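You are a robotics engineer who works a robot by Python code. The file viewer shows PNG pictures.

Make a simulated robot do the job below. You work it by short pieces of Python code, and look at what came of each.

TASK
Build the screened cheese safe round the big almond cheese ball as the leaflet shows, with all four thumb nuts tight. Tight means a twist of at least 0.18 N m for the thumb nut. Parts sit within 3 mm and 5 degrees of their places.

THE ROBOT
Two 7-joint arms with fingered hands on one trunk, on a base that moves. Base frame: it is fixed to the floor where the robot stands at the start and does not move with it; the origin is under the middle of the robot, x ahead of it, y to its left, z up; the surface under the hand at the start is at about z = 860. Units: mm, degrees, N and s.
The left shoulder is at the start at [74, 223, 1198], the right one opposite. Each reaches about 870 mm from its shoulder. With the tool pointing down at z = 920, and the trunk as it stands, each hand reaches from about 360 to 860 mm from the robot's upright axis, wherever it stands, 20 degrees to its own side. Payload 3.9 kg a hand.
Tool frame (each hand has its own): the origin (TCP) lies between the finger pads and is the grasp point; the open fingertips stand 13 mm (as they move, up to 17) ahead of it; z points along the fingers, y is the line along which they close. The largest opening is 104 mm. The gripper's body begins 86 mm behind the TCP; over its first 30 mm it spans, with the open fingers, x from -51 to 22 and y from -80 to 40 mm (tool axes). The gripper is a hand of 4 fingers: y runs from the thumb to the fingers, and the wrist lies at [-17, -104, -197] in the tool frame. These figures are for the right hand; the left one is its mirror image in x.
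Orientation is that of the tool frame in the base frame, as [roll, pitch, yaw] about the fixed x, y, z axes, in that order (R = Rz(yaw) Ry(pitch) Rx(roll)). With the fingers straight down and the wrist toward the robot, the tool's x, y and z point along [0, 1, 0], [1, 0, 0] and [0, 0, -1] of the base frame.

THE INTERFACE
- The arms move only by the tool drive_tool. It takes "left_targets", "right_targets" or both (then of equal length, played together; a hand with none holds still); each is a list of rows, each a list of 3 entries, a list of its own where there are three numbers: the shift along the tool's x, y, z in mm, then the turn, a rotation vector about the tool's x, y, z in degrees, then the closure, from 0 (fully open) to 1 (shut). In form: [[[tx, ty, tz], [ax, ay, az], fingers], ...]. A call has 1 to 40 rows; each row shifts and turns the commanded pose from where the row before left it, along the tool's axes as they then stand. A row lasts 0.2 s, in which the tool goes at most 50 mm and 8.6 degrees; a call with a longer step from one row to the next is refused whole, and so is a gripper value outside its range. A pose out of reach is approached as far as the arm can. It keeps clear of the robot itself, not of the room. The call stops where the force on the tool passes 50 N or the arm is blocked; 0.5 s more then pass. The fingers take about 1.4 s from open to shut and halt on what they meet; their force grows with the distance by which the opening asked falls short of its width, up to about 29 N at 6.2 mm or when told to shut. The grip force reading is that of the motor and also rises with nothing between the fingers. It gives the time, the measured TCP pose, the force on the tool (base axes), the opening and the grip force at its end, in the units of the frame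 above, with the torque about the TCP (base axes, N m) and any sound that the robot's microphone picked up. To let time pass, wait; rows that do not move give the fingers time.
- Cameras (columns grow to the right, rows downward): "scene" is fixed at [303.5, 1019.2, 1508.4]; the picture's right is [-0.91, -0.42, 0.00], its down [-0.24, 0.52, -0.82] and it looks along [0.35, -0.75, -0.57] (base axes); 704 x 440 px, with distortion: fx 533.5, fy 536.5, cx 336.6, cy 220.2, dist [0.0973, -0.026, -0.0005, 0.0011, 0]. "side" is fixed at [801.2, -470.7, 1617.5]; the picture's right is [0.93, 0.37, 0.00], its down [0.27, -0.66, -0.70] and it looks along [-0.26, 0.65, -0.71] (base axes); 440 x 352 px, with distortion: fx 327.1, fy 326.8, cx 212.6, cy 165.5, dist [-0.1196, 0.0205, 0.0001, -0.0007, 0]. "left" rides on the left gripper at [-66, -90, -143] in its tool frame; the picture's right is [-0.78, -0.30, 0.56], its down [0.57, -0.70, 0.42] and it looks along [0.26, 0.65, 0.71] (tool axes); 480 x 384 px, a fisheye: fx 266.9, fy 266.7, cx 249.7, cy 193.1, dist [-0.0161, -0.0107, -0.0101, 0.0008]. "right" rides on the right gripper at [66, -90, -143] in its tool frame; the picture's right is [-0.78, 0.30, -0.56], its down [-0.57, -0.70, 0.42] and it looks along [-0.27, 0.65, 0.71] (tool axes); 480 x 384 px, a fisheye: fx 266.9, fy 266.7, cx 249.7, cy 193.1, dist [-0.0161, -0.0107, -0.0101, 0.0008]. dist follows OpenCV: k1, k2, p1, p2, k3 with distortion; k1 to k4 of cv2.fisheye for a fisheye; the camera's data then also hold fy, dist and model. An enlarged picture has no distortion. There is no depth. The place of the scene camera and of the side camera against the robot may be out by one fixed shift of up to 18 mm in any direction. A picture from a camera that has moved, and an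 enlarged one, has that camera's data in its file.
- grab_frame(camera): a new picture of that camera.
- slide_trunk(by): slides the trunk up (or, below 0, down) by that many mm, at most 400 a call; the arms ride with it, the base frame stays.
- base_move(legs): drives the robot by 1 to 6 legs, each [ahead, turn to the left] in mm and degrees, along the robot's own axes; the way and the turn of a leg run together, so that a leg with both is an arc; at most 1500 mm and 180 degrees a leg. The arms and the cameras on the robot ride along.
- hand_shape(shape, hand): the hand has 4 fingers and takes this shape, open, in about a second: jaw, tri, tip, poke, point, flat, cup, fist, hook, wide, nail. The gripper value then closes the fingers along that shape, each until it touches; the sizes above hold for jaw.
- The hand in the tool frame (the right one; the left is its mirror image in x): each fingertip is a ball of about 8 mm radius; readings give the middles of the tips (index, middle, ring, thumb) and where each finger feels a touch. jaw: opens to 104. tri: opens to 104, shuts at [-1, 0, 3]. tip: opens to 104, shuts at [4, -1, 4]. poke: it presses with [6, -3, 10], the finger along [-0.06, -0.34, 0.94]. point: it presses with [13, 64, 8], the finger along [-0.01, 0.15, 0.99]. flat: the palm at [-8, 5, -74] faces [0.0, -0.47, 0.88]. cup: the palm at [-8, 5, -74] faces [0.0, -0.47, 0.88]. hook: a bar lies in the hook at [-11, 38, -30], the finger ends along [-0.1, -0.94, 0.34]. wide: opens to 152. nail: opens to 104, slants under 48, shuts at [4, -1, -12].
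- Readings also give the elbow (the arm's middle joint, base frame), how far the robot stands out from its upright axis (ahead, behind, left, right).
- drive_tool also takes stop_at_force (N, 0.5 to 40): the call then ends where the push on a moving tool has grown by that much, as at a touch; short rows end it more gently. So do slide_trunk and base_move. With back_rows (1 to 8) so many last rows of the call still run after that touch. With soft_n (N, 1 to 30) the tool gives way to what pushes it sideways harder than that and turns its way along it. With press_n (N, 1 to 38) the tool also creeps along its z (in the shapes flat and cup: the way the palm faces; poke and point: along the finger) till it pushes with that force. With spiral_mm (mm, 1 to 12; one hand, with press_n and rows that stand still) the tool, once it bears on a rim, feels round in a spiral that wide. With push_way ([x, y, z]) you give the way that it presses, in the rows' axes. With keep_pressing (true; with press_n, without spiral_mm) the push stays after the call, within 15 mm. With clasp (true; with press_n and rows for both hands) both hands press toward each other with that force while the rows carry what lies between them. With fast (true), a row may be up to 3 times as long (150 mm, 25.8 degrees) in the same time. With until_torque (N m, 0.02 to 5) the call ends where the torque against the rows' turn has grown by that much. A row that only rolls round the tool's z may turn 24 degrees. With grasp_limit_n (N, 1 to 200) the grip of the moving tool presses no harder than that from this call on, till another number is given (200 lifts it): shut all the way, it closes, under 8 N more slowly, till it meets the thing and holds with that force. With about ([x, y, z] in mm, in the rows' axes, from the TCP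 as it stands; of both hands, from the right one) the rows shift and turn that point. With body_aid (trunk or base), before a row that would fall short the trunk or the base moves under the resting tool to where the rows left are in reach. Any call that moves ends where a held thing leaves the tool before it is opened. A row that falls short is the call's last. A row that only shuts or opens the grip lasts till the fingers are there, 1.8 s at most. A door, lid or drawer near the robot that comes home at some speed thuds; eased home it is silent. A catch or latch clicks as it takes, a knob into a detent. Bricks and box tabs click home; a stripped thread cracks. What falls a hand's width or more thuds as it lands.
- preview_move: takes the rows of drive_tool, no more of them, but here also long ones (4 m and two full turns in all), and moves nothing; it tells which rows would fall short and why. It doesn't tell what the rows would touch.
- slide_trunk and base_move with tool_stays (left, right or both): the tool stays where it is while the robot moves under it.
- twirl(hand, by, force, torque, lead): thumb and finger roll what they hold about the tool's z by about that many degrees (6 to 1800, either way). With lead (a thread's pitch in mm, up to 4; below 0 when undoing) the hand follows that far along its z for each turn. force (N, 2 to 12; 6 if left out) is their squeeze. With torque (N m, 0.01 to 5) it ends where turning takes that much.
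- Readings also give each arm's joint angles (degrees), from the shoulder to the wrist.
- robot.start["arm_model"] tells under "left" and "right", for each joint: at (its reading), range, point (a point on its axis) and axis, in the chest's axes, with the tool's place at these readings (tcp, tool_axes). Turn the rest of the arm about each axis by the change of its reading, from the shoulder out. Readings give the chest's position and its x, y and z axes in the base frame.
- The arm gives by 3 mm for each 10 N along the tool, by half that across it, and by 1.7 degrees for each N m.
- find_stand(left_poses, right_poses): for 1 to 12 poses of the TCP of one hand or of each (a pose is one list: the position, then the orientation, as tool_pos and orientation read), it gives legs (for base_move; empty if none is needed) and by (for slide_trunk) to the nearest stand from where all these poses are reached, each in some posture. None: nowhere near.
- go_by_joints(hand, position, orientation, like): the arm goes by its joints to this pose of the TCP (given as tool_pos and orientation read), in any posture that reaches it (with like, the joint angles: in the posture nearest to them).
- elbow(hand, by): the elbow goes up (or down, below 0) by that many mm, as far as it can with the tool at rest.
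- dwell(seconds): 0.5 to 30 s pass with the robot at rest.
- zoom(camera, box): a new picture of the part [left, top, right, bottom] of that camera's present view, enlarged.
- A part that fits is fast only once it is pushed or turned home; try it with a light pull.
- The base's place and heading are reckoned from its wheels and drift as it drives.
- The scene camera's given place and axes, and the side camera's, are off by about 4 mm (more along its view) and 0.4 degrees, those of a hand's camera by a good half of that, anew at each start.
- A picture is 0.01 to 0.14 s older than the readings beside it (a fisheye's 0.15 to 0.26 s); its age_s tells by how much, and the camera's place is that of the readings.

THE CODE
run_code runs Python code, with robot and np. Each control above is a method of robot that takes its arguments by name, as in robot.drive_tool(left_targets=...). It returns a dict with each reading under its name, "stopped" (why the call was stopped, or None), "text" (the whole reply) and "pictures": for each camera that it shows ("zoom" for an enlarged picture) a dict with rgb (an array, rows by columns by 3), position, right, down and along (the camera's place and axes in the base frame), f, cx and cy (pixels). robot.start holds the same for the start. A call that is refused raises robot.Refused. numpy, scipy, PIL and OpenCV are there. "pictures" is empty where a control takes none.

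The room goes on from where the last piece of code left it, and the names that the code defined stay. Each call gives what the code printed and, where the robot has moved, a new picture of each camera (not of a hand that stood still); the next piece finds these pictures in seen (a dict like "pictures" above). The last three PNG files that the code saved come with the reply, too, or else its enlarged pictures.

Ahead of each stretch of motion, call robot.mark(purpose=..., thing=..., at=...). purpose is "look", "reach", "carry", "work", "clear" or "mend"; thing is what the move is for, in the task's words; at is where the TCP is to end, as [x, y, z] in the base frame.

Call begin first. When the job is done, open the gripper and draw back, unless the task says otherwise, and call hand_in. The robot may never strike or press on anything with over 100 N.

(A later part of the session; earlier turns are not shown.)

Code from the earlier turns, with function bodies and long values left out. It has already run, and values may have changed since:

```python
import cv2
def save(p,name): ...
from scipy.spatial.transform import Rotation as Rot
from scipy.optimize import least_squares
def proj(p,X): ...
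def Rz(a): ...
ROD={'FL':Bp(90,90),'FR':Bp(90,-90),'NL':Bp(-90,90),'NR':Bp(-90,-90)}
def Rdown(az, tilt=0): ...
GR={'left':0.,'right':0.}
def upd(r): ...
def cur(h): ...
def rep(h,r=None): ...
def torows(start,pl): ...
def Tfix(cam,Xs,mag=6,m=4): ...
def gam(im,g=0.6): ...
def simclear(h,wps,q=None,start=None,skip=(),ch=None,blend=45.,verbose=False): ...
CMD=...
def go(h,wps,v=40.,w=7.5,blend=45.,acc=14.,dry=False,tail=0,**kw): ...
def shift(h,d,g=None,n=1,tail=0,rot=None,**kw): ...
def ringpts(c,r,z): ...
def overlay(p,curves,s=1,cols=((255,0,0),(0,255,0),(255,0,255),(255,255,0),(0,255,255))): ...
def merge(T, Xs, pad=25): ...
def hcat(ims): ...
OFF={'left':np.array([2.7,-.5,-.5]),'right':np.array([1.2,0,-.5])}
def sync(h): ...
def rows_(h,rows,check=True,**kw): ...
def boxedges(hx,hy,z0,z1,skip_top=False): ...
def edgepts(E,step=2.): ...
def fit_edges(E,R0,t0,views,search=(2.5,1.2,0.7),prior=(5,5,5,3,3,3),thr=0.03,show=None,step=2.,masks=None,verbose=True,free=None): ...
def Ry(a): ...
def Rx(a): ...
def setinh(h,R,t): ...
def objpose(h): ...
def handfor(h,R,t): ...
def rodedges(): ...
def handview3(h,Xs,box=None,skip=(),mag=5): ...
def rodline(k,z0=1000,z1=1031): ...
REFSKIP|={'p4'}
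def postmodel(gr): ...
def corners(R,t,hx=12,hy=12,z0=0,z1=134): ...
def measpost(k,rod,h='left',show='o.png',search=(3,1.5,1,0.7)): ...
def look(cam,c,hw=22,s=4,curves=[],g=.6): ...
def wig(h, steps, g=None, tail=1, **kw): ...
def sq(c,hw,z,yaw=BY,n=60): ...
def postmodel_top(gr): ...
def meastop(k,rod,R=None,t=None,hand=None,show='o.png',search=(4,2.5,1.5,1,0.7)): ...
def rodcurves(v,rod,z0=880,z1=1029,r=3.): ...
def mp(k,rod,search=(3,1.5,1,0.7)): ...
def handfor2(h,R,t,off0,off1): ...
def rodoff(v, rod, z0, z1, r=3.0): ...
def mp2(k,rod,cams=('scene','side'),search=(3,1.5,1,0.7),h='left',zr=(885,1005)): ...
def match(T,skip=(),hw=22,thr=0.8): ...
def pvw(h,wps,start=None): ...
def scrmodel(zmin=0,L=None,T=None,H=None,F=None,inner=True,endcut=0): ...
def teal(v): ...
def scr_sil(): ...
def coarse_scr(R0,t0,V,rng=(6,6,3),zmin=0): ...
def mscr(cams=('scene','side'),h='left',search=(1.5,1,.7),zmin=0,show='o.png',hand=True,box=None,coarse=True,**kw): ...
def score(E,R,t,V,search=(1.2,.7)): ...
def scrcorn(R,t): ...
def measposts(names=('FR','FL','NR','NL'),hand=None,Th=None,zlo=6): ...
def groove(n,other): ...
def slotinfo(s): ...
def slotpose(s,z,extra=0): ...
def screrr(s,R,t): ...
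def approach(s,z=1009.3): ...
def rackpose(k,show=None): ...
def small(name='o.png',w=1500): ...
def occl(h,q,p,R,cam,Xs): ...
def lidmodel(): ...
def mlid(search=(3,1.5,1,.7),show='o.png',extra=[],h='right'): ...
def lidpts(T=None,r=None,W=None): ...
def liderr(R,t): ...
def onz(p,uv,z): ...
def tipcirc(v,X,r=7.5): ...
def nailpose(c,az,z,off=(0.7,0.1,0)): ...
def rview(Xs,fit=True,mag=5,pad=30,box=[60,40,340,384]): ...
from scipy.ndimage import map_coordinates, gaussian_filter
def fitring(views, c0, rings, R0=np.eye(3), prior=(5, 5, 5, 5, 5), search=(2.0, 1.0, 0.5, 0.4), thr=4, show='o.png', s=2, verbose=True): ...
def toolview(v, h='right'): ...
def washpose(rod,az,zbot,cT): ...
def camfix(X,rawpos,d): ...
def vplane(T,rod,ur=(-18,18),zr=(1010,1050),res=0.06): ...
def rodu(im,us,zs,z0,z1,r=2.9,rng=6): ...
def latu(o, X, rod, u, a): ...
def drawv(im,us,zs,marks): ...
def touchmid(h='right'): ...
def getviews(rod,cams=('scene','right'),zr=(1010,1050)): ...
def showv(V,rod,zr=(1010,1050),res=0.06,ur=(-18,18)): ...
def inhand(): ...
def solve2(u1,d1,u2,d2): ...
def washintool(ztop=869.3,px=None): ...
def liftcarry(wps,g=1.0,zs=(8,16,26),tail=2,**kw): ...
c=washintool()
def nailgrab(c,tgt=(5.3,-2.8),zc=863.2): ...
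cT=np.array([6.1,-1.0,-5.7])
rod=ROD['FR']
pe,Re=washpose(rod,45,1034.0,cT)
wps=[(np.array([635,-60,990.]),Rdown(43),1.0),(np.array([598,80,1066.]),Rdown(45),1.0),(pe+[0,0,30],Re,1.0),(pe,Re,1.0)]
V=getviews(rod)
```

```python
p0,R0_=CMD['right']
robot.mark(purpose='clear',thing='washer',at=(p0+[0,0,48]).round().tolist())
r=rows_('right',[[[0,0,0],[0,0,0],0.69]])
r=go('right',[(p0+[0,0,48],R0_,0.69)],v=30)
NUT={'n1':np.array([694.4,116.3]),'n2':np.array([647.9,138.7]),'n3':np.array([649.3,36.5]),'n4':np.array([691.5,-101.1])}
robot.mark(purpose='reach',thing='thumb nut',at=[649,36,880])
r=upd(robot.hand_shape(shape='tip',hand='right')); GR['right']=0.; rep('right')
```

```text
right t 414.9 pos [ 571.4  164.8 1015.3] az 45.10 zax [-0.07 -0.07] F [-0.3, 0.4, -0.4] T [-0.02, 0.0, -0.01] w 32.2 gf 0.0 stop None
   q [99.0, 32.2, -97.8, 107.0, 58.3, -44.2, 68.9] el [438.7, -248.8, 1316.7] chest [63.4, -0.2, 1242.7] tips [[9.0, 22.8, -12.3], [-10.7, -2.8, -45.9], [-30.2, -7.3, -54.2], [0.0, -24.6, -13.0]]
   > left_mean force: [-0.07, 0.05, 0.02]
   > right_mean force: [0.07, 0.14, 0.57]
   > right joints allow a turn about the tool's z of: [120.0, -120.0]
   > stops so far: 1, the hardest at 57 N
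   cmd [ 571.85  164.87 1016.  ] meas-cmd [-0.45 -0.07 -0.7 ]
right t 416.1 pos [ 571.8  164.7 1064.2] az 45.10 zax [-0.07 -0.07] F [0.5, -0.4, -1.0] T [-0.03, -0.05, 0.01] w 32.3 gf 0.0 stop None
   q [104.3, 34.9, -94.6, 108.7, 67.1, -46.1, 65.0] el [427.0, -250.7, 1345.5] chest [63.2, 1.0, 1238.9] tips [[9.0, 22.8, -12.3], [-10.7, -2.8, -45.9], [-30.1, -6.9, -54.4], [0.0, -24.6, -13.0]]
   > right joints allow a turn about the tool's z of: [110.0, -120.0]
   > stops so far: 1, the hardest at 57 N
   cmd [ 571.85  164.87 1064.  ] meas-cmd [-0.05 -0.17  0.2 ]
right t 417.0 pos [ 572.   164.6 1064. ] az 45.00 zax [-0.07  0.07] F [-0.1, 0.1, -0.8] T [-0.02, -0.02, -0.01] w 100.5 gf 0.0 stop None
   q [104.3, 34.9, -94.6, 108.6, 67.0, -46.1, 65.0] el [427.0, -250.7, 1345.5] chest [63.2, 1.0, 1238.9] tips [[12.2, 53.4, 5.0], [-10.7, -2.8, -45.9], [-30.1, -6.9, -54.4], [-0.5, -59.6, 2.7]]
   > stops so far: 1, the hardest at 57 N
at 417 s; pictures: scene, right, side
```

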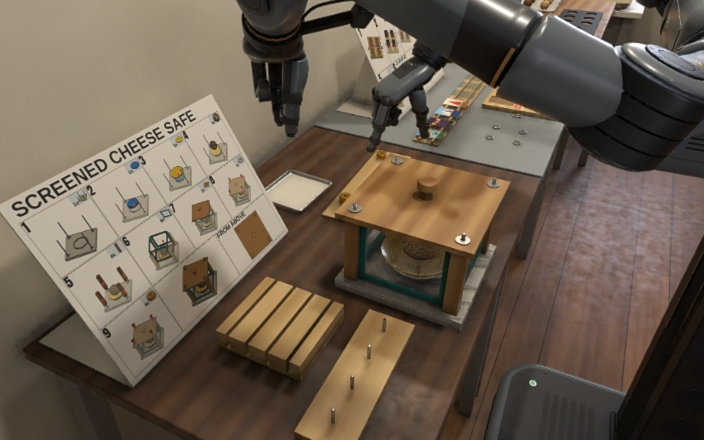

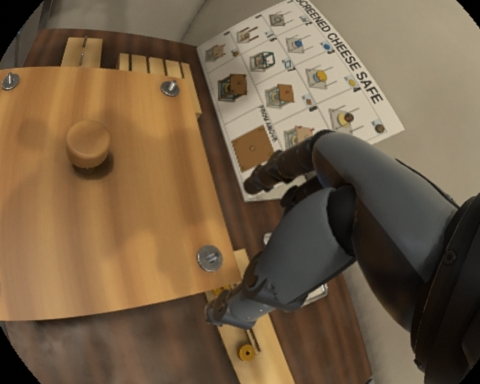

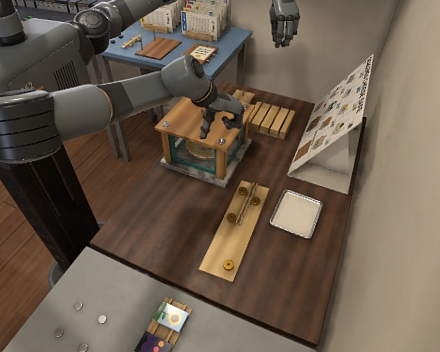

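```python
MIDT=np.array([4.3,-0.8,0])
def nutpose(c,az,z):
    R=Rdown(az); return np.r_[c[:2],z]-R@MIDT-OFF['right']*[1,1,0],R
pn,Rn=nutpose(NUT['n3'],74,897); print(pn)
wps=[(np.array([640,70,1050.]),Rdown(60),0.4),(pn+[0,0,50],Rn,0.63),(pn,Rn,0.63)]
simclear('right',wps); go('right',wps,v=36,blend=30,dry=True)
robot.mark(purpose='reach',thing='thumb nut',at=[653,36,880])
r=go('right',wps,v=36,blend=30,tail=2)
z=robot.zoom(camera='right',box=[180,190,290,300])['pictures']['zoom']; save(cv2.resize(gam(z['rgb'],.6),None,fx=1.6,fy=1.6,interpolation=cv2.INTER_CUBIC),'o.png')
```

```text
[652.45  36.08 897.  ]
 clear [(83, 'rodFR', 'knuck', [577.0, 157.0, 1063.0]), (89, 'lid', 'knuck', [652.0, 38.0, 948.0]), (101, 'post4', 'knuck', [577.0, 157.0, 1063.0])] 
  end q [ 81.  40. -94.  89. 100. -31. -16.] el [ 428. -311. 1238.] margins [ 66.  60.  51.  35.  63.  70. 110.]
11 rows; every row is in reach
right t 419.8 pos [652.2  35.4 895.9] az 73.90 zax [-0.26  0.18] F [-0.5, -0.4, 0.4] T [-0.01, 0.01, 0.0] w 38.7 gf 0.0 stop None
   q [81.5, 39.8, -94.0, 88.8, 100.3, -30.6, -16.5] el [425.5, -312.0, 1239.0] chest [63.6, 1.3, 1236.8] tips [[8.6, 26.4, 4.0], [-10.7, -2.8, -45.9], [-30.1, -6.9, -54.4], [0.3, -27.9, 3.4]]
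   > left_mean force: [-0.05, 0.16, 0.07]
   > right_mean force: [-0.31, 0.49, -0.15]
   > right joints allow a turn about the tool's z of: [0.0, -60.0]
   > stops so far: 1, the hardest at 57 N
   cmd [652.45  36.08 897.  ] meas-cmd [-0.25 -0.68 -1.1 ]
at 420 s; pictures: scene, right, side, o.png
```

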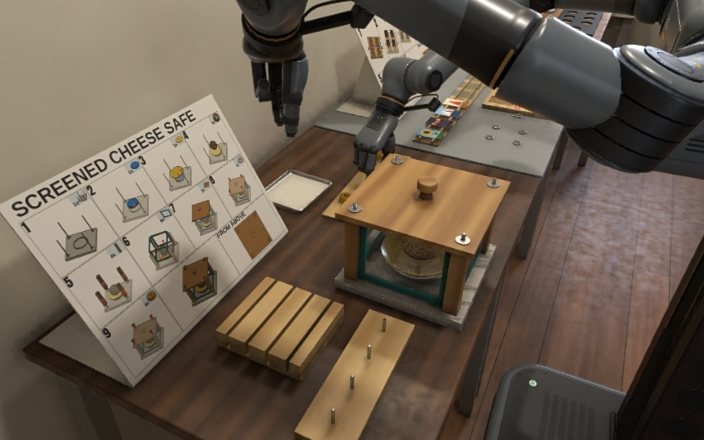

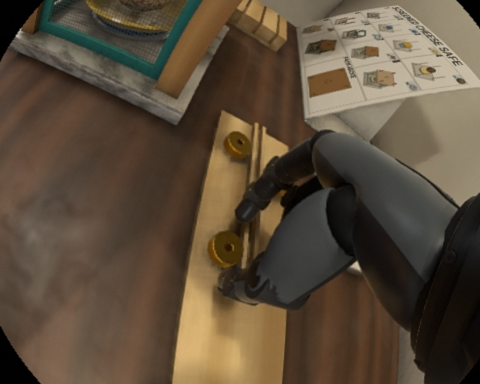

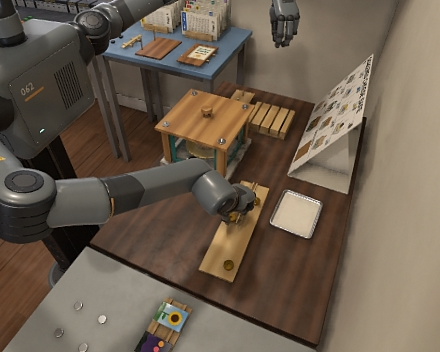

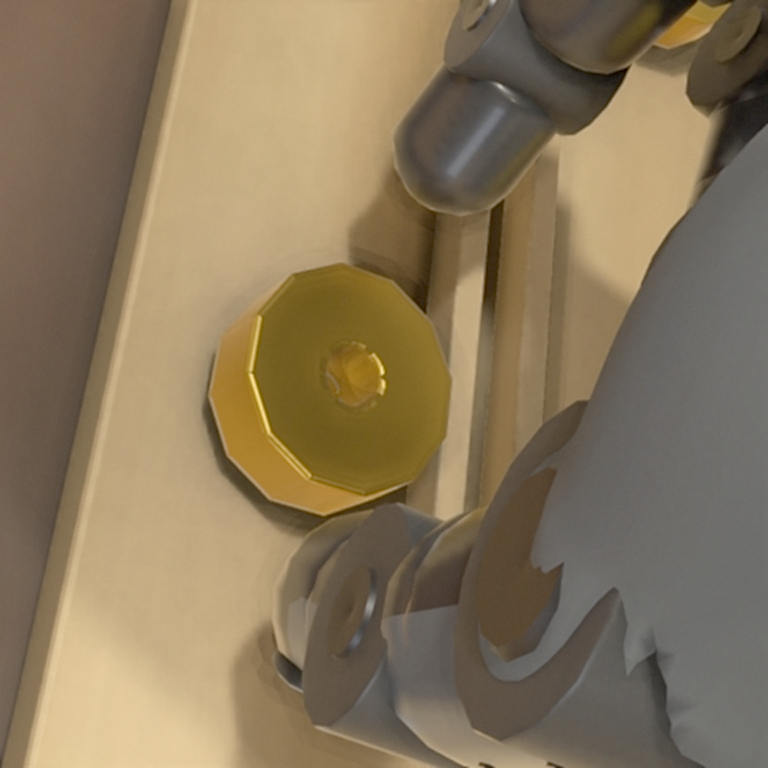

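```python
def polypts(Rc,dz,n=12,k=8):
    a=np.radians(np.arange(n+1)*360/n); Vv=np.c_[Rc*np.cos(a),Rc*np.sin(a),np.full(n+1,dz)]; P_=[];T_=[]
    for i in range(n):
        for s in np.linspace(.15,.85,k): P_.append(Vv[i]+s*(Vv[i+1]-Vv[i])); T_.append((Vv[i+1]-Vv[i])/np.linalg.norm(Vv[i+1]-Vv[i]))
    return np.array(P_),np.array(T_)
def fitpts(views,c0,R0,Pm,Tm,prior=(5,5,5,5,5,20),search=(1.5,1.,.5,.4),thr=4,show='o.png',verbose=True):
    x=np.zeros(6); pose=lambda z:(Rot.from_rotvec(np.radians(z[3:])).as_matrix()@R0,np.array(c0,float)+z[:3])
    G=[gaussian_filter(gam(v['rgb'],.6).astype(float),(1,1,0)) for v in views]
    for sm in search:
        R,t=pose(x); D=[]
        for v,g in zip(views,G):
            X=Pm@R.T+t; uv=proj(v,X); tt=proj(v,X+0.1*Tm@R.T)-uv; tt/=np.linalg.norm(tt,axis=1)[:,None]; n=np.c_[-tt[:,1],tt[:,0]]
            mm=np.linalg.norm(t-v['position'])/v['f']; k=max(sm/mm,2); ks=np.arange(-k-1,k+1.01,.25)
            Q=uv[:,None]+ks[None,:,None]*n[:,None]
            prof=np.stack([map_coordinates(g[...,c],[Q[...,1],Q[...,0]],order=1,mode='nearest') for c in range(3)],-1)
            gr=np.linalg.norm(prof[:,8:]-prof[:,:-8],axis=-1); kk=ks[4:-4]
            i=(gr*np.exp(-.5*(kk/(1.3*k))**2)).argmax(1); j=np.arange(len(i)); ok=(gr[j,i]>thr)&(i>0)&(i<len(kk)-1)
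            D.append((j[ok],(uv+kk[i][:,None]*n)[ok],n[ok],mm))
        def res(z,pr=True):
            R,t=pose(z); r=[((proj(v,Pm[i]@R.T+t)-q)*n).sum(1)*m for v,(i,q,n,m) in zip(views,D)]
            return np.concatenate(r+[z/np.array(prior)*0.15]) if pr else r
        x=least_squares(res,x,loss='cauchy',f_scale=0.15 if sm<1.5 else 0.4).x
    R,t=pose(x); rr=res(x,False)
    if verbose: print('centre',t,'axis(deg)',np.degrees(R[:2,2]),'yaw',np.degrees(np.arctan2(R[1,0],R[0,0])).round(1),'inl',[(int((np.abs(r)<.2).sum()),len(r)) for r in rr])
    if show:
        ims=[]
        for v,(i,q,n,m),r in zip(views,D,rr):
            s=max(1,int(round(700/max(v['rgb'].shape[:2])))); im=cv2.resize(gam(v['rgb'],.6),None,fx=s,fy=s,interpolation=cv2.INTER_CUBIC)
            for u,e in zip((proj(v,Pm[i]@R.T+t)+.5)*s-.5,r): cv2.circle(im,tuple(np.round(u*16).astype(int)),16,(0,255,0) if abs(e)<.2 else (255,0,0),-1,cv2.LINE_AA,4)
            ims.append(im)
        save(hcat(ims),show)
    return t,R,sum(int((np.abs(r)<.2).sum()) for r in rr)
RC=13.0
def nuttool(zt,box=[190,200,280,290],xr=(-3,13),yr=(-11,6),prior=(20,20,.02,.3,.3,20),Rc=None):
    Rc=Rc or RC
    z=robot.zoom(camera='right',box=box)['pictures']['zoom']; tv=toolview(z)
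    g=gaussian_filter(gam(z['rgb'],.6).astype(float),(1.5,1.5,0)); gm=np.minimum(np.sqrt((np.gradient(g,axis=0)**2+np.gradient(g,axis=1)**2).sum(-1)),5)
    Pm,Tm=polypts(Rc,0); best=(-1,)
    for yaw in range(0,30,5):
        Pr=np.vstack([Pm@Rz(yaw).T,ringpts([0,0],3.3,0)[::3]])
        for x in np.arange(*xr,.5):
            for y in np.arange(*yr,.5):
                uv=proj(tv,Pr+[x,y,zt]); s=map_coordinates(gm,[uv[:,1],uv[:,0]],order=1).mean()
                if s>best[0]: best=(s,x,y,yaw)
    return fitpts([tv],[best[1],best[2],zt],Rz(best[3]),Pm,Tm,prior=prior,search=(.8,.5,.4))
p,R=cur('right'); zt=p[2]+OFF['right'][2]-880.2-0.7; print(zt)
for Rc in(12.8,13.0,13.2,13.46): nuttool(zt,Rc=Rc)
t,Rn_,_=nuttool(zt,Rc=13.0,prior=(20,20,20,.3,.3,20))
```

```text
14.499999999999932
centre [ 4.26 -1.61 14.5 ] axis(deg) [ 2.88 -0.02] yaw -0.9 inl [(73, 88)]
centre [ 4.51 -1.77 14.5 ] axis(deg) [ 1.7  -0.39] yaw -0.5 inl [(78, 94)]
centre [ 4.31 -1.55 14.5 ] axis(deg) [ 3.49 -3.67] yaw 28.7 inl [(79, 94)]
centre [ 3.97 -1.5  14.5 ] axis(deg) [ 1.54 -5.32] yaw 0.7 inl [(65, 79)]
centre [ 4.21 -1.29 15.29] axis(deg) [ 1.24 -0.1 ] yaw -0.1 inl [(79, 94)]
at 420 s; pictures: o.png
```

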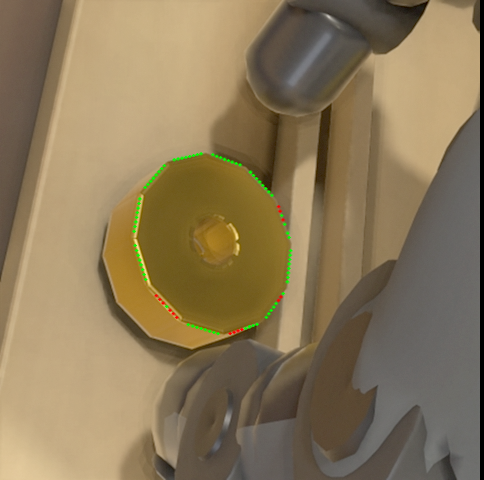

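```python
def nutgrab(t,zm=879.4,lim=9):
    p,R=CMD['right']; d=R@np.array([t[0]+0.2-4.1,t[1]+2.2+0.7,0]); d[2]=zm-cur('right')[0][2]; print('d',d)
    r=wig('right',[(d*[.7,.7,.25],[0,0,0]),(d*[.3,.3,.3],[0,0,0]),(d*[0,0,.27],[0,0,0]),(d*[0,0,.18],[0,0,0])],tail=0,stop_at_force=4)
    if r['stopped']: return r
    return rows_('right',[[[0,0,0],[0,0,0],1.0]]*3,grasp_limit_n=lim)
r=nutgrab([4.4,-1.6]); REFSKIP.add('n3')
z=robot.zoom(camera='right',box=[190,190,290,290])['pictures']['zoom']; save(cv2.resize(gam(z['rgb'],.6),None,fx=1.6,fy=1.6,interpolation=cv2.INTER_CUBIC),'o.png')
```

```text
d [ -0.12   1.39 -16.5 ]
right t 421.0 pos [652.2  36.4 881.1] az 73.90 zax [-0.19  0.06] F [0.6, 0.4, 2.7] T [-0.08, 0.06, 0.02] w 39.8 gf 0.1 stop None
   q [80.0, 38.3, -94.4, 87.2, 99.3, -29.7, -16.8] el [429.8, -307.5, 1229.8] chest [64.1, 0.4, 1238.1] tips [[8.6, 26.4, 4.0], [-10.7, -2.8, -45.9], [-30.1, -6.9, -54.4], [0.3, -27.9, 3.4]]
   > right_touch: [-, -, -, [4.7, -32.1, 13.1]]
   > right joints allow a turn about the tool's z of: [0.0, -60.0]
   > stops so far: 1, the hardest at 57 N
   cmd [652.33  37.47 880.5 ] meas-cmd [-0.13 -1.07  0.6 ]
right t 422.1 pos [651.7  38.8 881.1] az 73.90 zax [-0.19  0.06] F [-0.4, -0.9, 4.0] T [-0.04, 0.06, -0.01] w 16.6 gf 5.1 stop None
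   q [80.1, 38.4, -94.3, 87.3, 99.4, -29.8, -16.7] el [429.8, -307.5, 1229.8] chest [64.0, 0.3, 1238.0] tips [[8.0, 16.9, 5.3], [-10.7, -2.8, -45.9], [-30.1, -6.9, -54.4], [-1.0, -21.2, 4.0]]
   > left_mean force: [0.11, 0.11, 0.0]
   > right_mean force: [-0.19, -0.9, 3.46]
   > right_touch: [[9.7, 14.2, 8.7], -, -, [2.6, -19.6, 9.0]]
   > right joints allow a turn about the tool's z of: [0.0, -60.0]
   > stops so far: 1, the hardest at 57 N
   cmd [652.33  37.47 880.5 ] meas-cmd [-0.63  1.33  0.6 ]
at 422 s; pictures: scene, right, side, o.png
```

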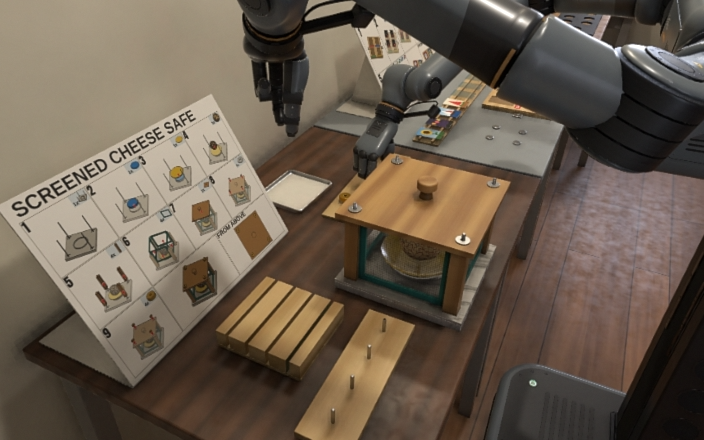

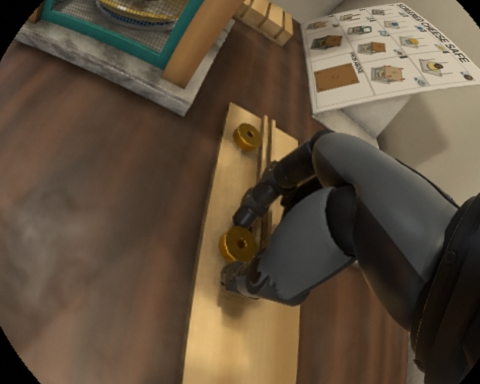

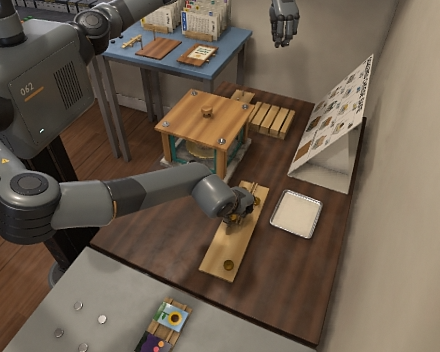

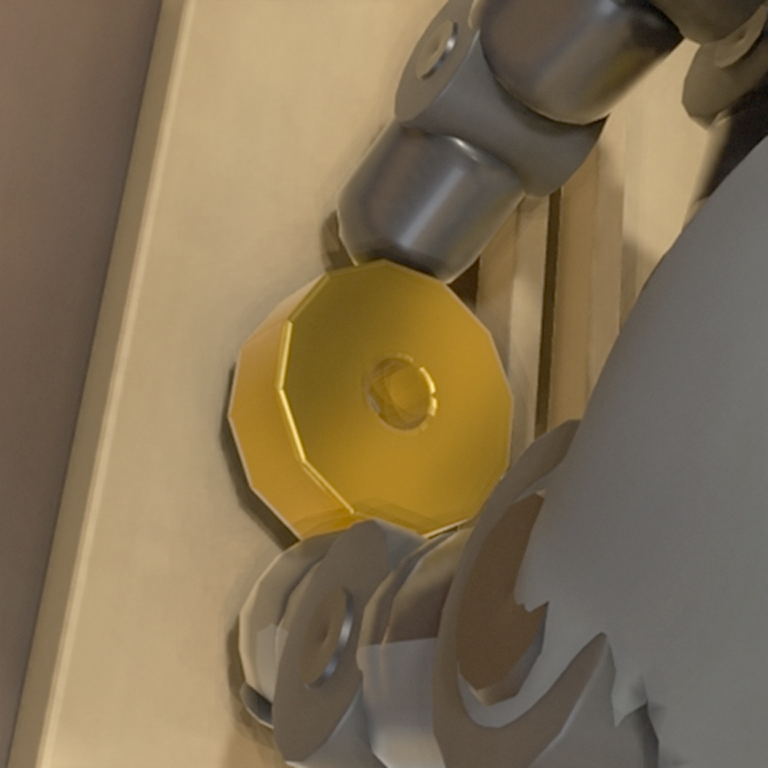

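```python
robot.mark(purpose='carry',thing='thumb nut',at=[571,165,1046])
p0,R0_=CMD['right']
r=rows_('right',torows(CMD['right'],[(p0+[0,0,z],R0_,1.0) for z in(4,12,24,40)])+[[[0,0,0],[0,0,0],1.0]])
t,Rn_,_=nuttool(-1.5,prior=(20,20,3,8,8,20))
```

```text
right t 423.6 pos [653.9  38.6 920. ] az 73.90 zax [-0.26  0.18] F [0.6, 0.4, -1.7] T [-0.04, -0.01, 0.01] w 16.7 gf 8.7 stop None
   q [83.6, 41.3, -93.4, 90.8, 101.2, -31.9, -15.3] el [428.4, -314.7, 1250.7] chest [63.7, 1.2, 1239.3] tips [[7.3, 15.6, 4.4], [-10.5, -2.6, -57.5], [-30.6, -4.0, -64.3], [-1.5, -18.6, 2.4]]
   > right_touch: [[8.0, 11.1, 4.4], -, -, [-0.8, -13.2, 2.9]]
   > right joints allow a turn about the tool's z of: [0.0, -60.0]
   > stops so far: 1, the hardest at 57 N
   cmd [652.33  37.47 920.5 ] meas-cmd [ 1.57  1.13 -0.5 ]
centre [2.26 0.66 4.45] axis(deg) [-1.05 -0.72] yaw 19.4 inl [(74, 86)]
at 424 s; pictures: scene, right, side, o.png
```

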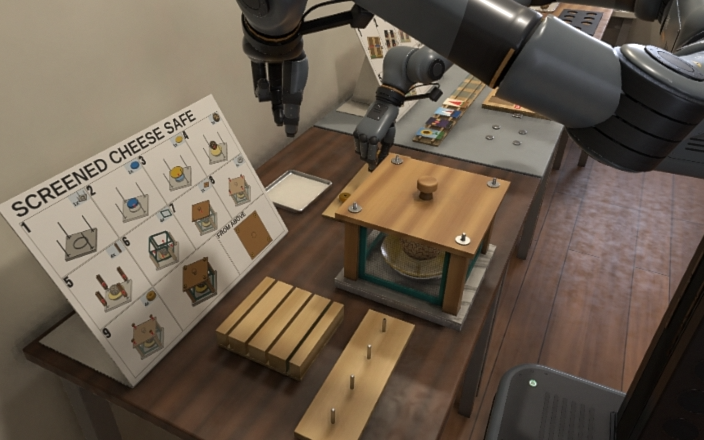

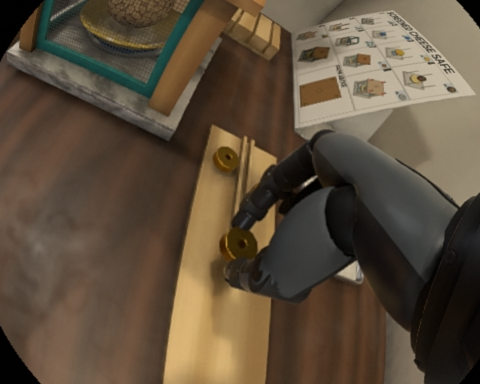

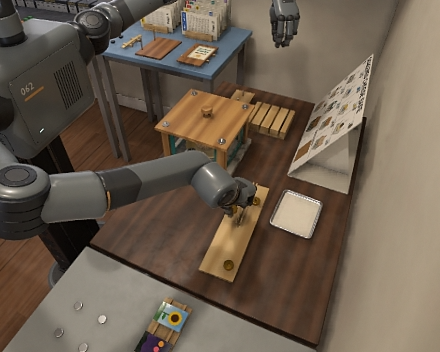

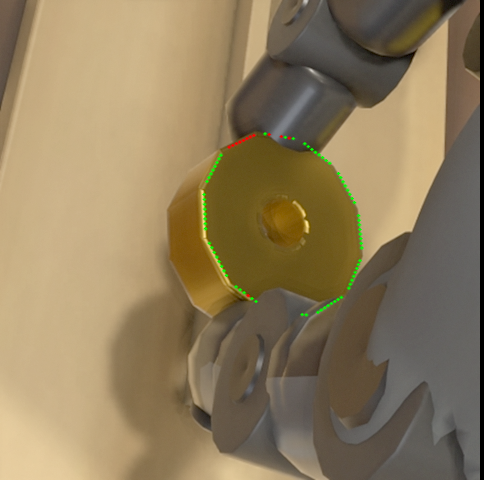

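```python
p,R=cur('right'); cw=p+R@np.array([3.5,-0.5,2])+OFF['right']; print(cw)
Xs=[cw+[a,b,z] for a in(-28,28) for b in(-28,28) for z in(-20,15)]
v=merge(Tfix('side',Xs),Xs,2); v['rgb']=gam(v['rgb'],.55)
im1=overlay(v,[ringpts(cw,13,cw[2]),ringpts(cw,13,cw[2]-14)],4)
z=robot.zoom(camera='right',box=[190,195,285,290])['pictures']['zoom']; tv=toolview(z)
save(hcat([im1,cv2.resize(gam(z['rgb'],.6),None,fx=1.8,fy=1.8,interpolation=cv2.INTER_CUBIC)]),'o.png'); small('o.png',1800)
```

```text
[651.59  39.1  917.52]
at 424 s; pictures: o.png
```

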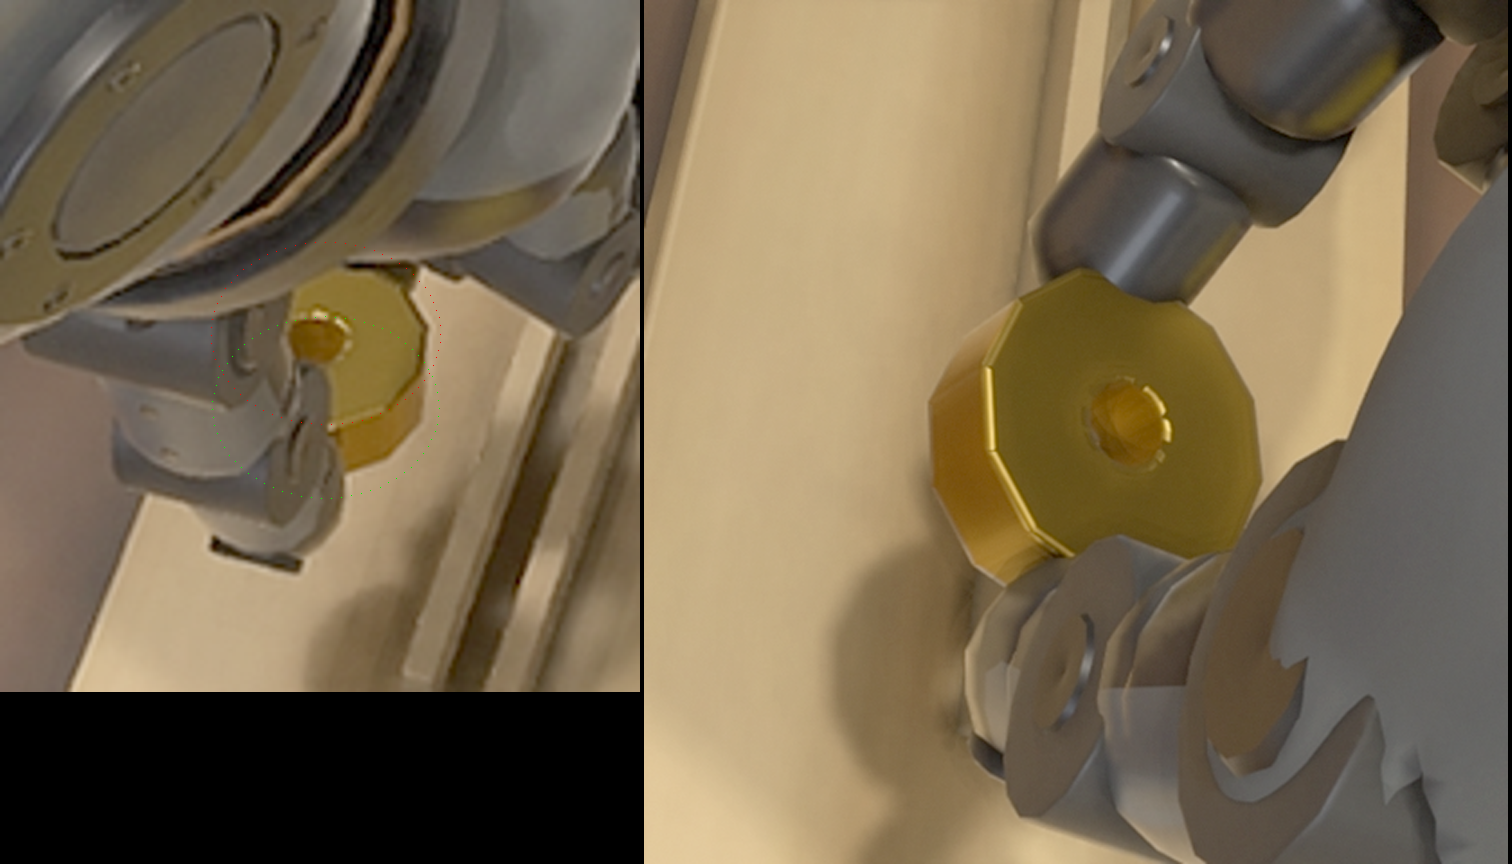

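```python
sync('right')
cT=np.array([3.6,-0.6,0.5]); rod=ROD['FR']
def nutplace(rod,az,zbot,cT):
    R=Rdown(az); return np.r_[rod[:2],zbot+14]-R@cT-OFF['right'],R
pe,Re=nutplace(rod,50,1039,cT); print(pe)
wps=[(np.array([645,55,1030.]),Rdown(66),1.0),(np.array([610,115,1082.]),Rdown(55),1.0),(pe+[0,0,22],Re,1.0),(pe,Re,1.0)]
simclear('right',wps)
robot.mark(purpose='carry',thing='thumb nut',at=pe.round().tolist())
r=go('right',wps,v=32,blend=25,tail=2)
V=getviews(rod,('scene','right','side'),zr=(1010,1065)); o_=showv(V,rod,zr=(1005,1065),res=.07,ur=(-20,20))
```

```text
[ 569.18  166.47 1054.  ]
 clear [(72, 'rodFR', 'knuck', [569.0, 166.0, 1054.0]), (83, 'lid', 'knuck', [569.0, 166.0, 1054.0]), (90, 'post4', 'knuck', [569.0, 166.0, 1054.0])] 
  end q [106.  35. -98. 108.  69. -40.  61.] el [ 427. -249. 1355.] margins [ 62.  58.  49.  35.  63.  74. 111.]
right t 426.6 pos [ 569.3  166.7 1054. ] az 50.10 zax [-0.13 -0.15] F [0.5, 0.3, 0.7] T [0.03, 0.01, 0.05] w 16.7 gf 9.1 stop None
   q [105.5, 34.7, -97.4, 108.2, 68.7, -40.9, 60.3] el [429.5, -253.4, 1351.9] chest [63.1, 1.6, 1241.2] tips [[7.8, 14.5, 5.1], [-11.2, -1.5, -57.0], [-30.6, -4.0, -64.3], [0.1, -20.1, 3.2]]
   > left_mean force: [-0.07, 0.22, 0.19]
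   > right_mean force: [-0.12, 0.14, -0.53]
   > right_touch: [[8.4, 10.0, 4.4], -, -, [0.6, -12.2, 3.1]]
   > right joints allow a turn about the tool's z of: [120.0, -110.0]
   > stops so far: 1, the hardest at 57 N
   cmd [ 569.18  166.47 1054.  ] meas-cmd [0.12 0.23 0.  ]
scene u [-0.95 -0.3 ]
right u [ 0.26 -0.96]
side u [0.94 0.34]
at 427 s; pictures: scene, right, side, o.png
```

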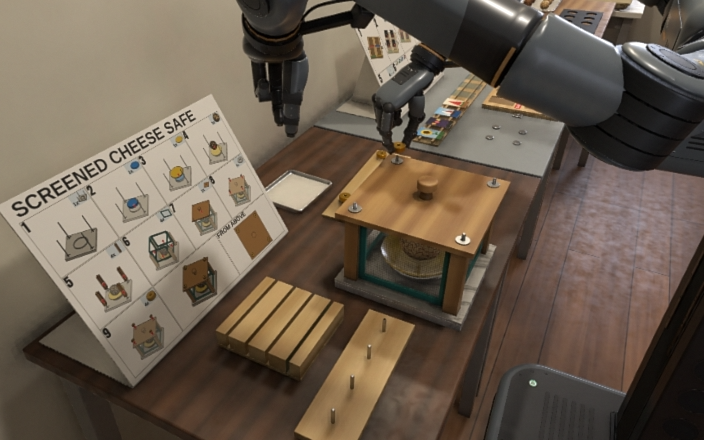

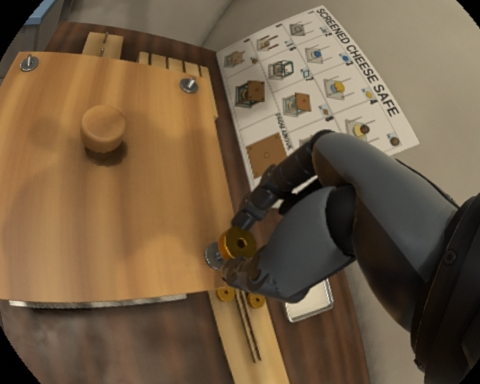

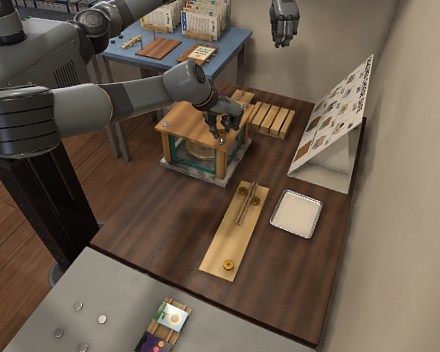

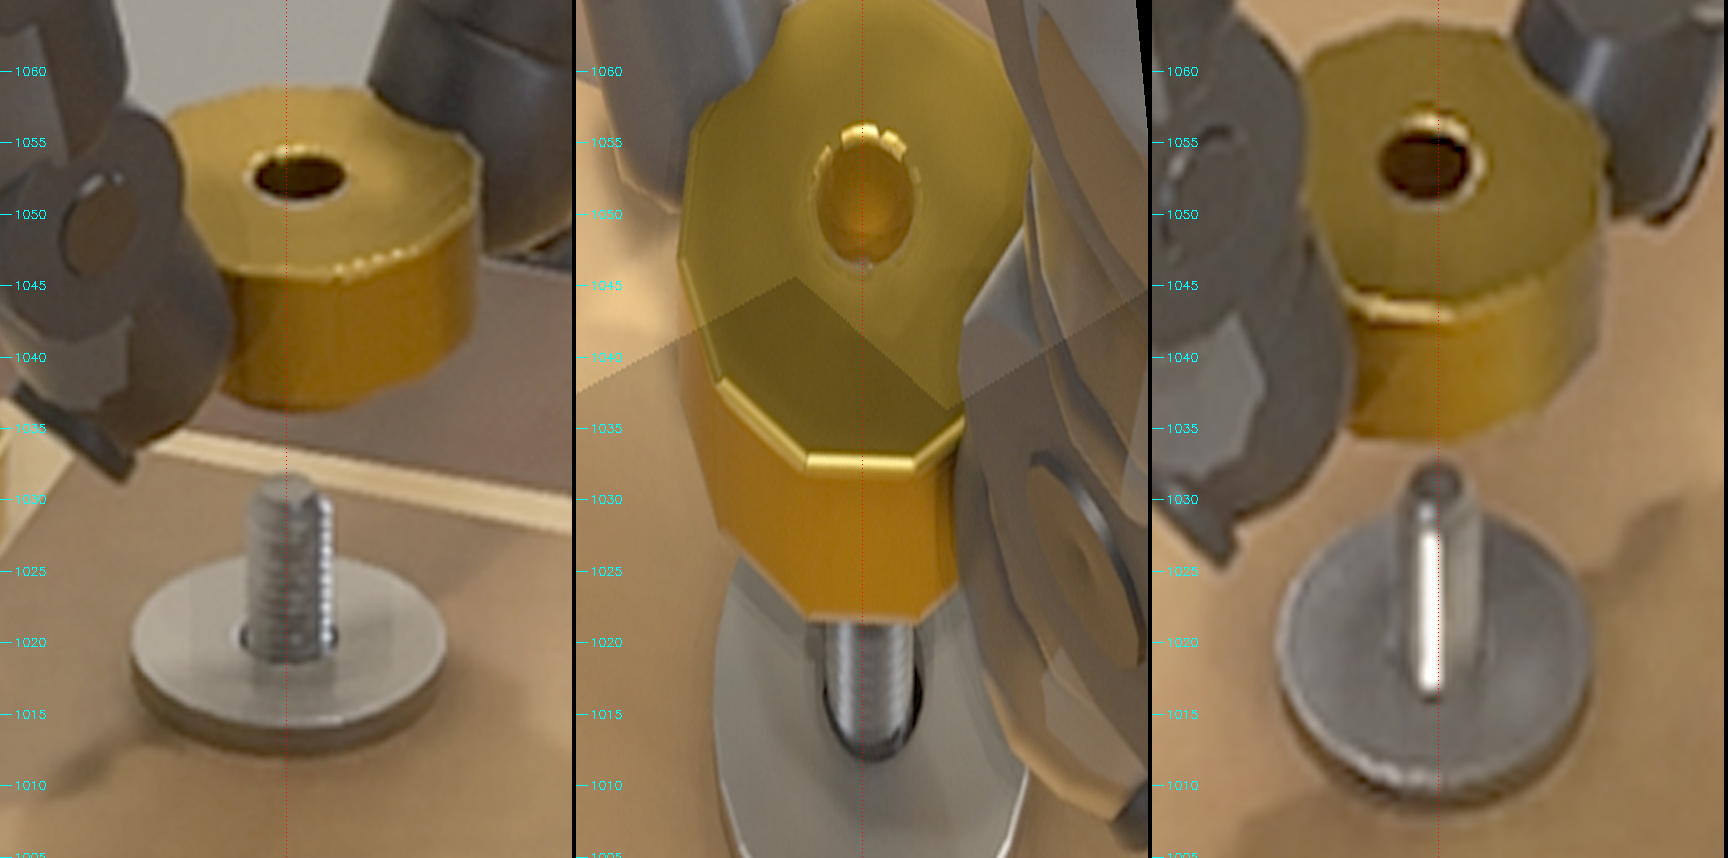

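```python
robot.mark(purpose='carry',thing='thumb nut',at=[570,166,1044])
r=wig('right',[([0.7,-0.2,-3],[0,0,0]),([0,0,-3],[0,0,0])]+[([0,0,-1.0],[0,0,0])]*6,stop_at_force=2.5)
V=getviews(rod,('scene','right','side'),zr=(1010,1060)); o_=showv(V,rod,zr=(1005,1060),res=.07,ur=(-20,20))
```

```text
right t 428.6 pos [ 571.2  167.1 1041.6] az 50.10 zax [-0.21 -0.09] F [-0.7, 0.3, -0.4] T [0.0, 0.01, -0.01] w 16.5 gf 9.2 stop None
   q [104.1, 33.9, -98.0, 107.5, 66.8, -40.4, 61.0] el [429.1, -248.1, 1345.7] chest [63.1, 1.4, 1241.2] tips [[7.8, 14.5, 4.0], [-11.2, -1.5, -57.0], [-30.6, -4.0, -64.3], [-0.9, -20.0, 2.6]]
   > right_touch: [[8.5, 10.5, 4.3], -, -, [-1.0, -12.9, 3.2]]
   > right joints allow a turn about the tool's z of: [120.0, -110.0]
   > stops so far: 1, the hardest at 57 N
   cmd [ 569.88  166.27 1042.  ] meas-cmd [ 1.32  0.83 -0.4 ]
scene u [-0.95 -0.3 ]
right u [ 0.25 -0.97]
side u [0.94 0.34]
at 429 s; pictures: scene, right, side, o.png
```

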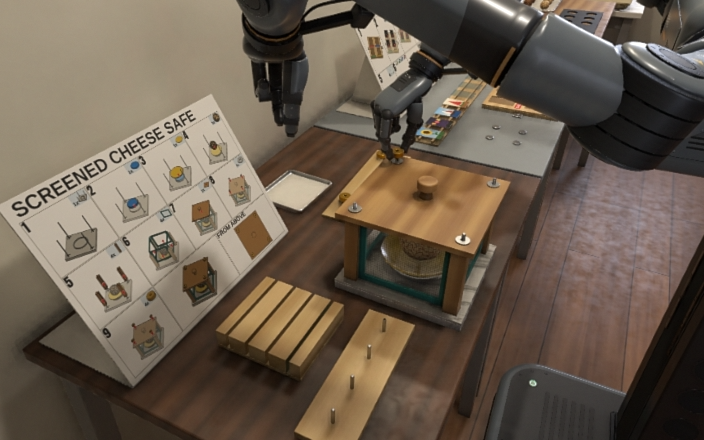

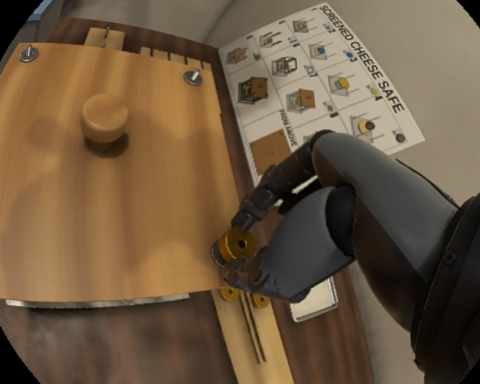

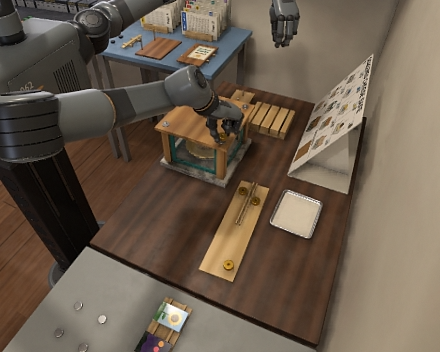

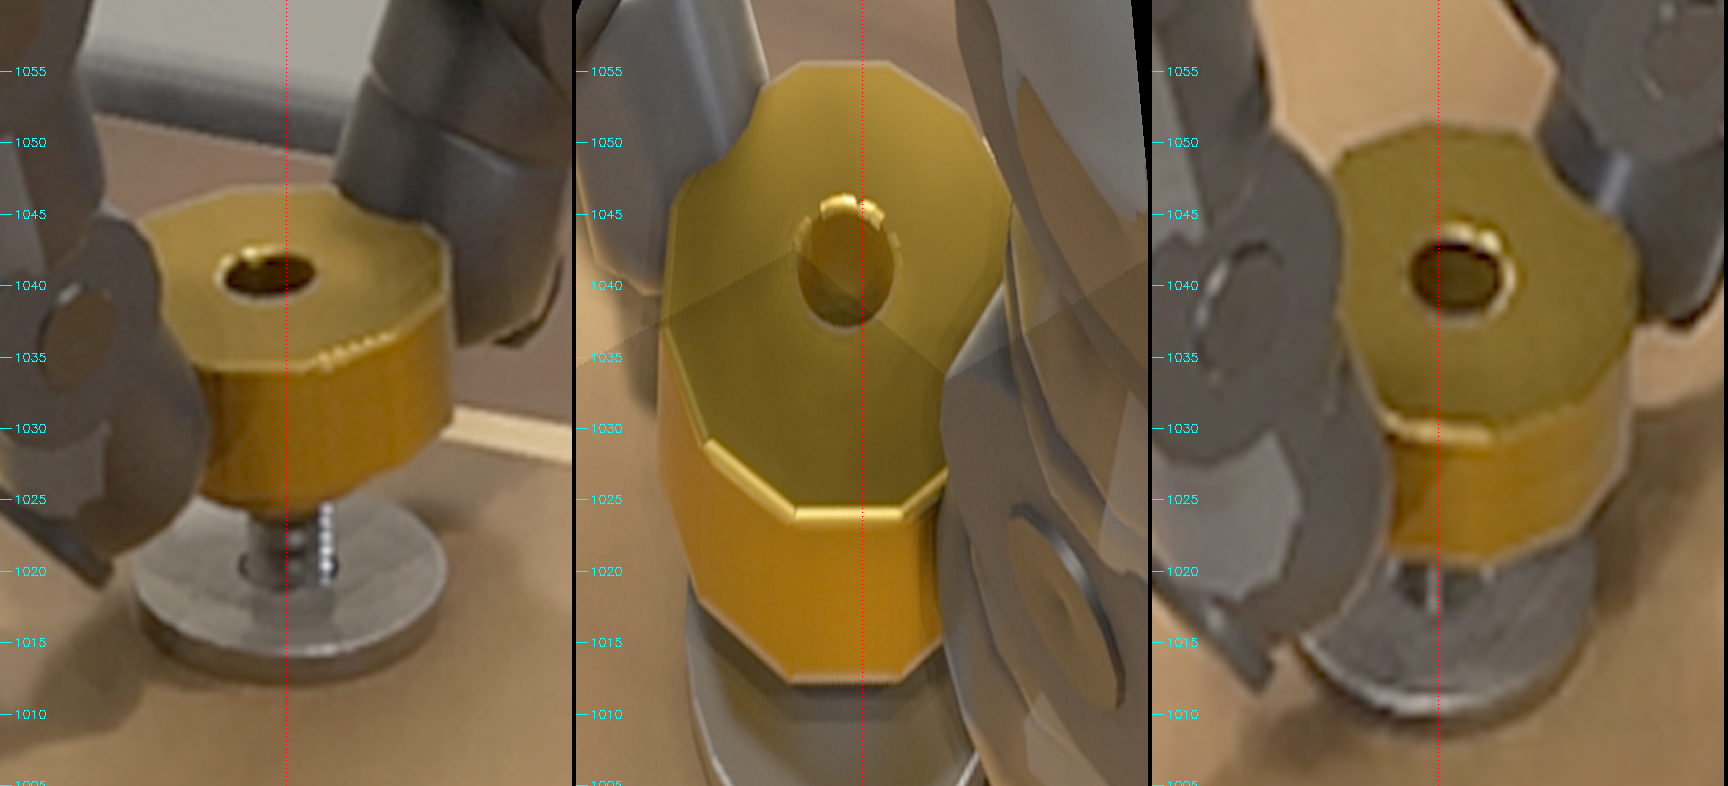

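```python
r=wig('right',[([-1.1,-0.5,0],[0,0,0])]+[([0,0,-0.8],[0,0,0])]*6,stop_at_force=2.5)
V=getviews(rod,('scene','right','side'),zr=(1010,1060)); o_=showv(V,rod,zr=(1005,1060),res=.07,ur=(-20,20))
```

```text
resync; cmd was [ 568.78  165.77 1037.2 ]
right t 430.2 pos [ 570.5  166.4 1039.1] az 50.10 zax [-0.21 -0.09] F [0.1, 0.1, -2.4] T [0.04, -0.03, 0.02] w 17.2 gf 9.1 stop stopped in row 6 (right hand): the force on the tool changed by as much as was asked; the commanded pose now lies on the row's line, as far along as the tool got
   q [103.7, 34.0, -98.2, 107.8, 65.9, -40.4, 61.6] el [433.4, -250.9, 1337.8] chest [63.5, 1.6, 1241.2] tips [[8.5, 16.5, 5.0], [-11.2, -1.5, -57.0], [-30.6, -4.0, -64.3], [-0.2, -20.2, 3.3]]
   > right_touch: [[7.8, 11.2, 5.0], -, -, [-0.3, -12.2, 3.4]]
   > right joints allow a turn about the tool's z of: [120.0, -110.0]
   > stops so far: 1, the hardest at 57 N
   > stopped in row 6 (right hand): the force on the tool changed by as much as was asked; the commanded pose now lies on the row's line, as far along as the tool got
   cmd [ 568.56  166.14 1039.  ] meas-cmd [1.94 0.26 0.1 ]
scene u [-0.95 -0.3 ]
right u [ 0.25 -0.97]
side u [0.94 0.34]
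at 430 s; pictures: scene, right, side, o.png
```

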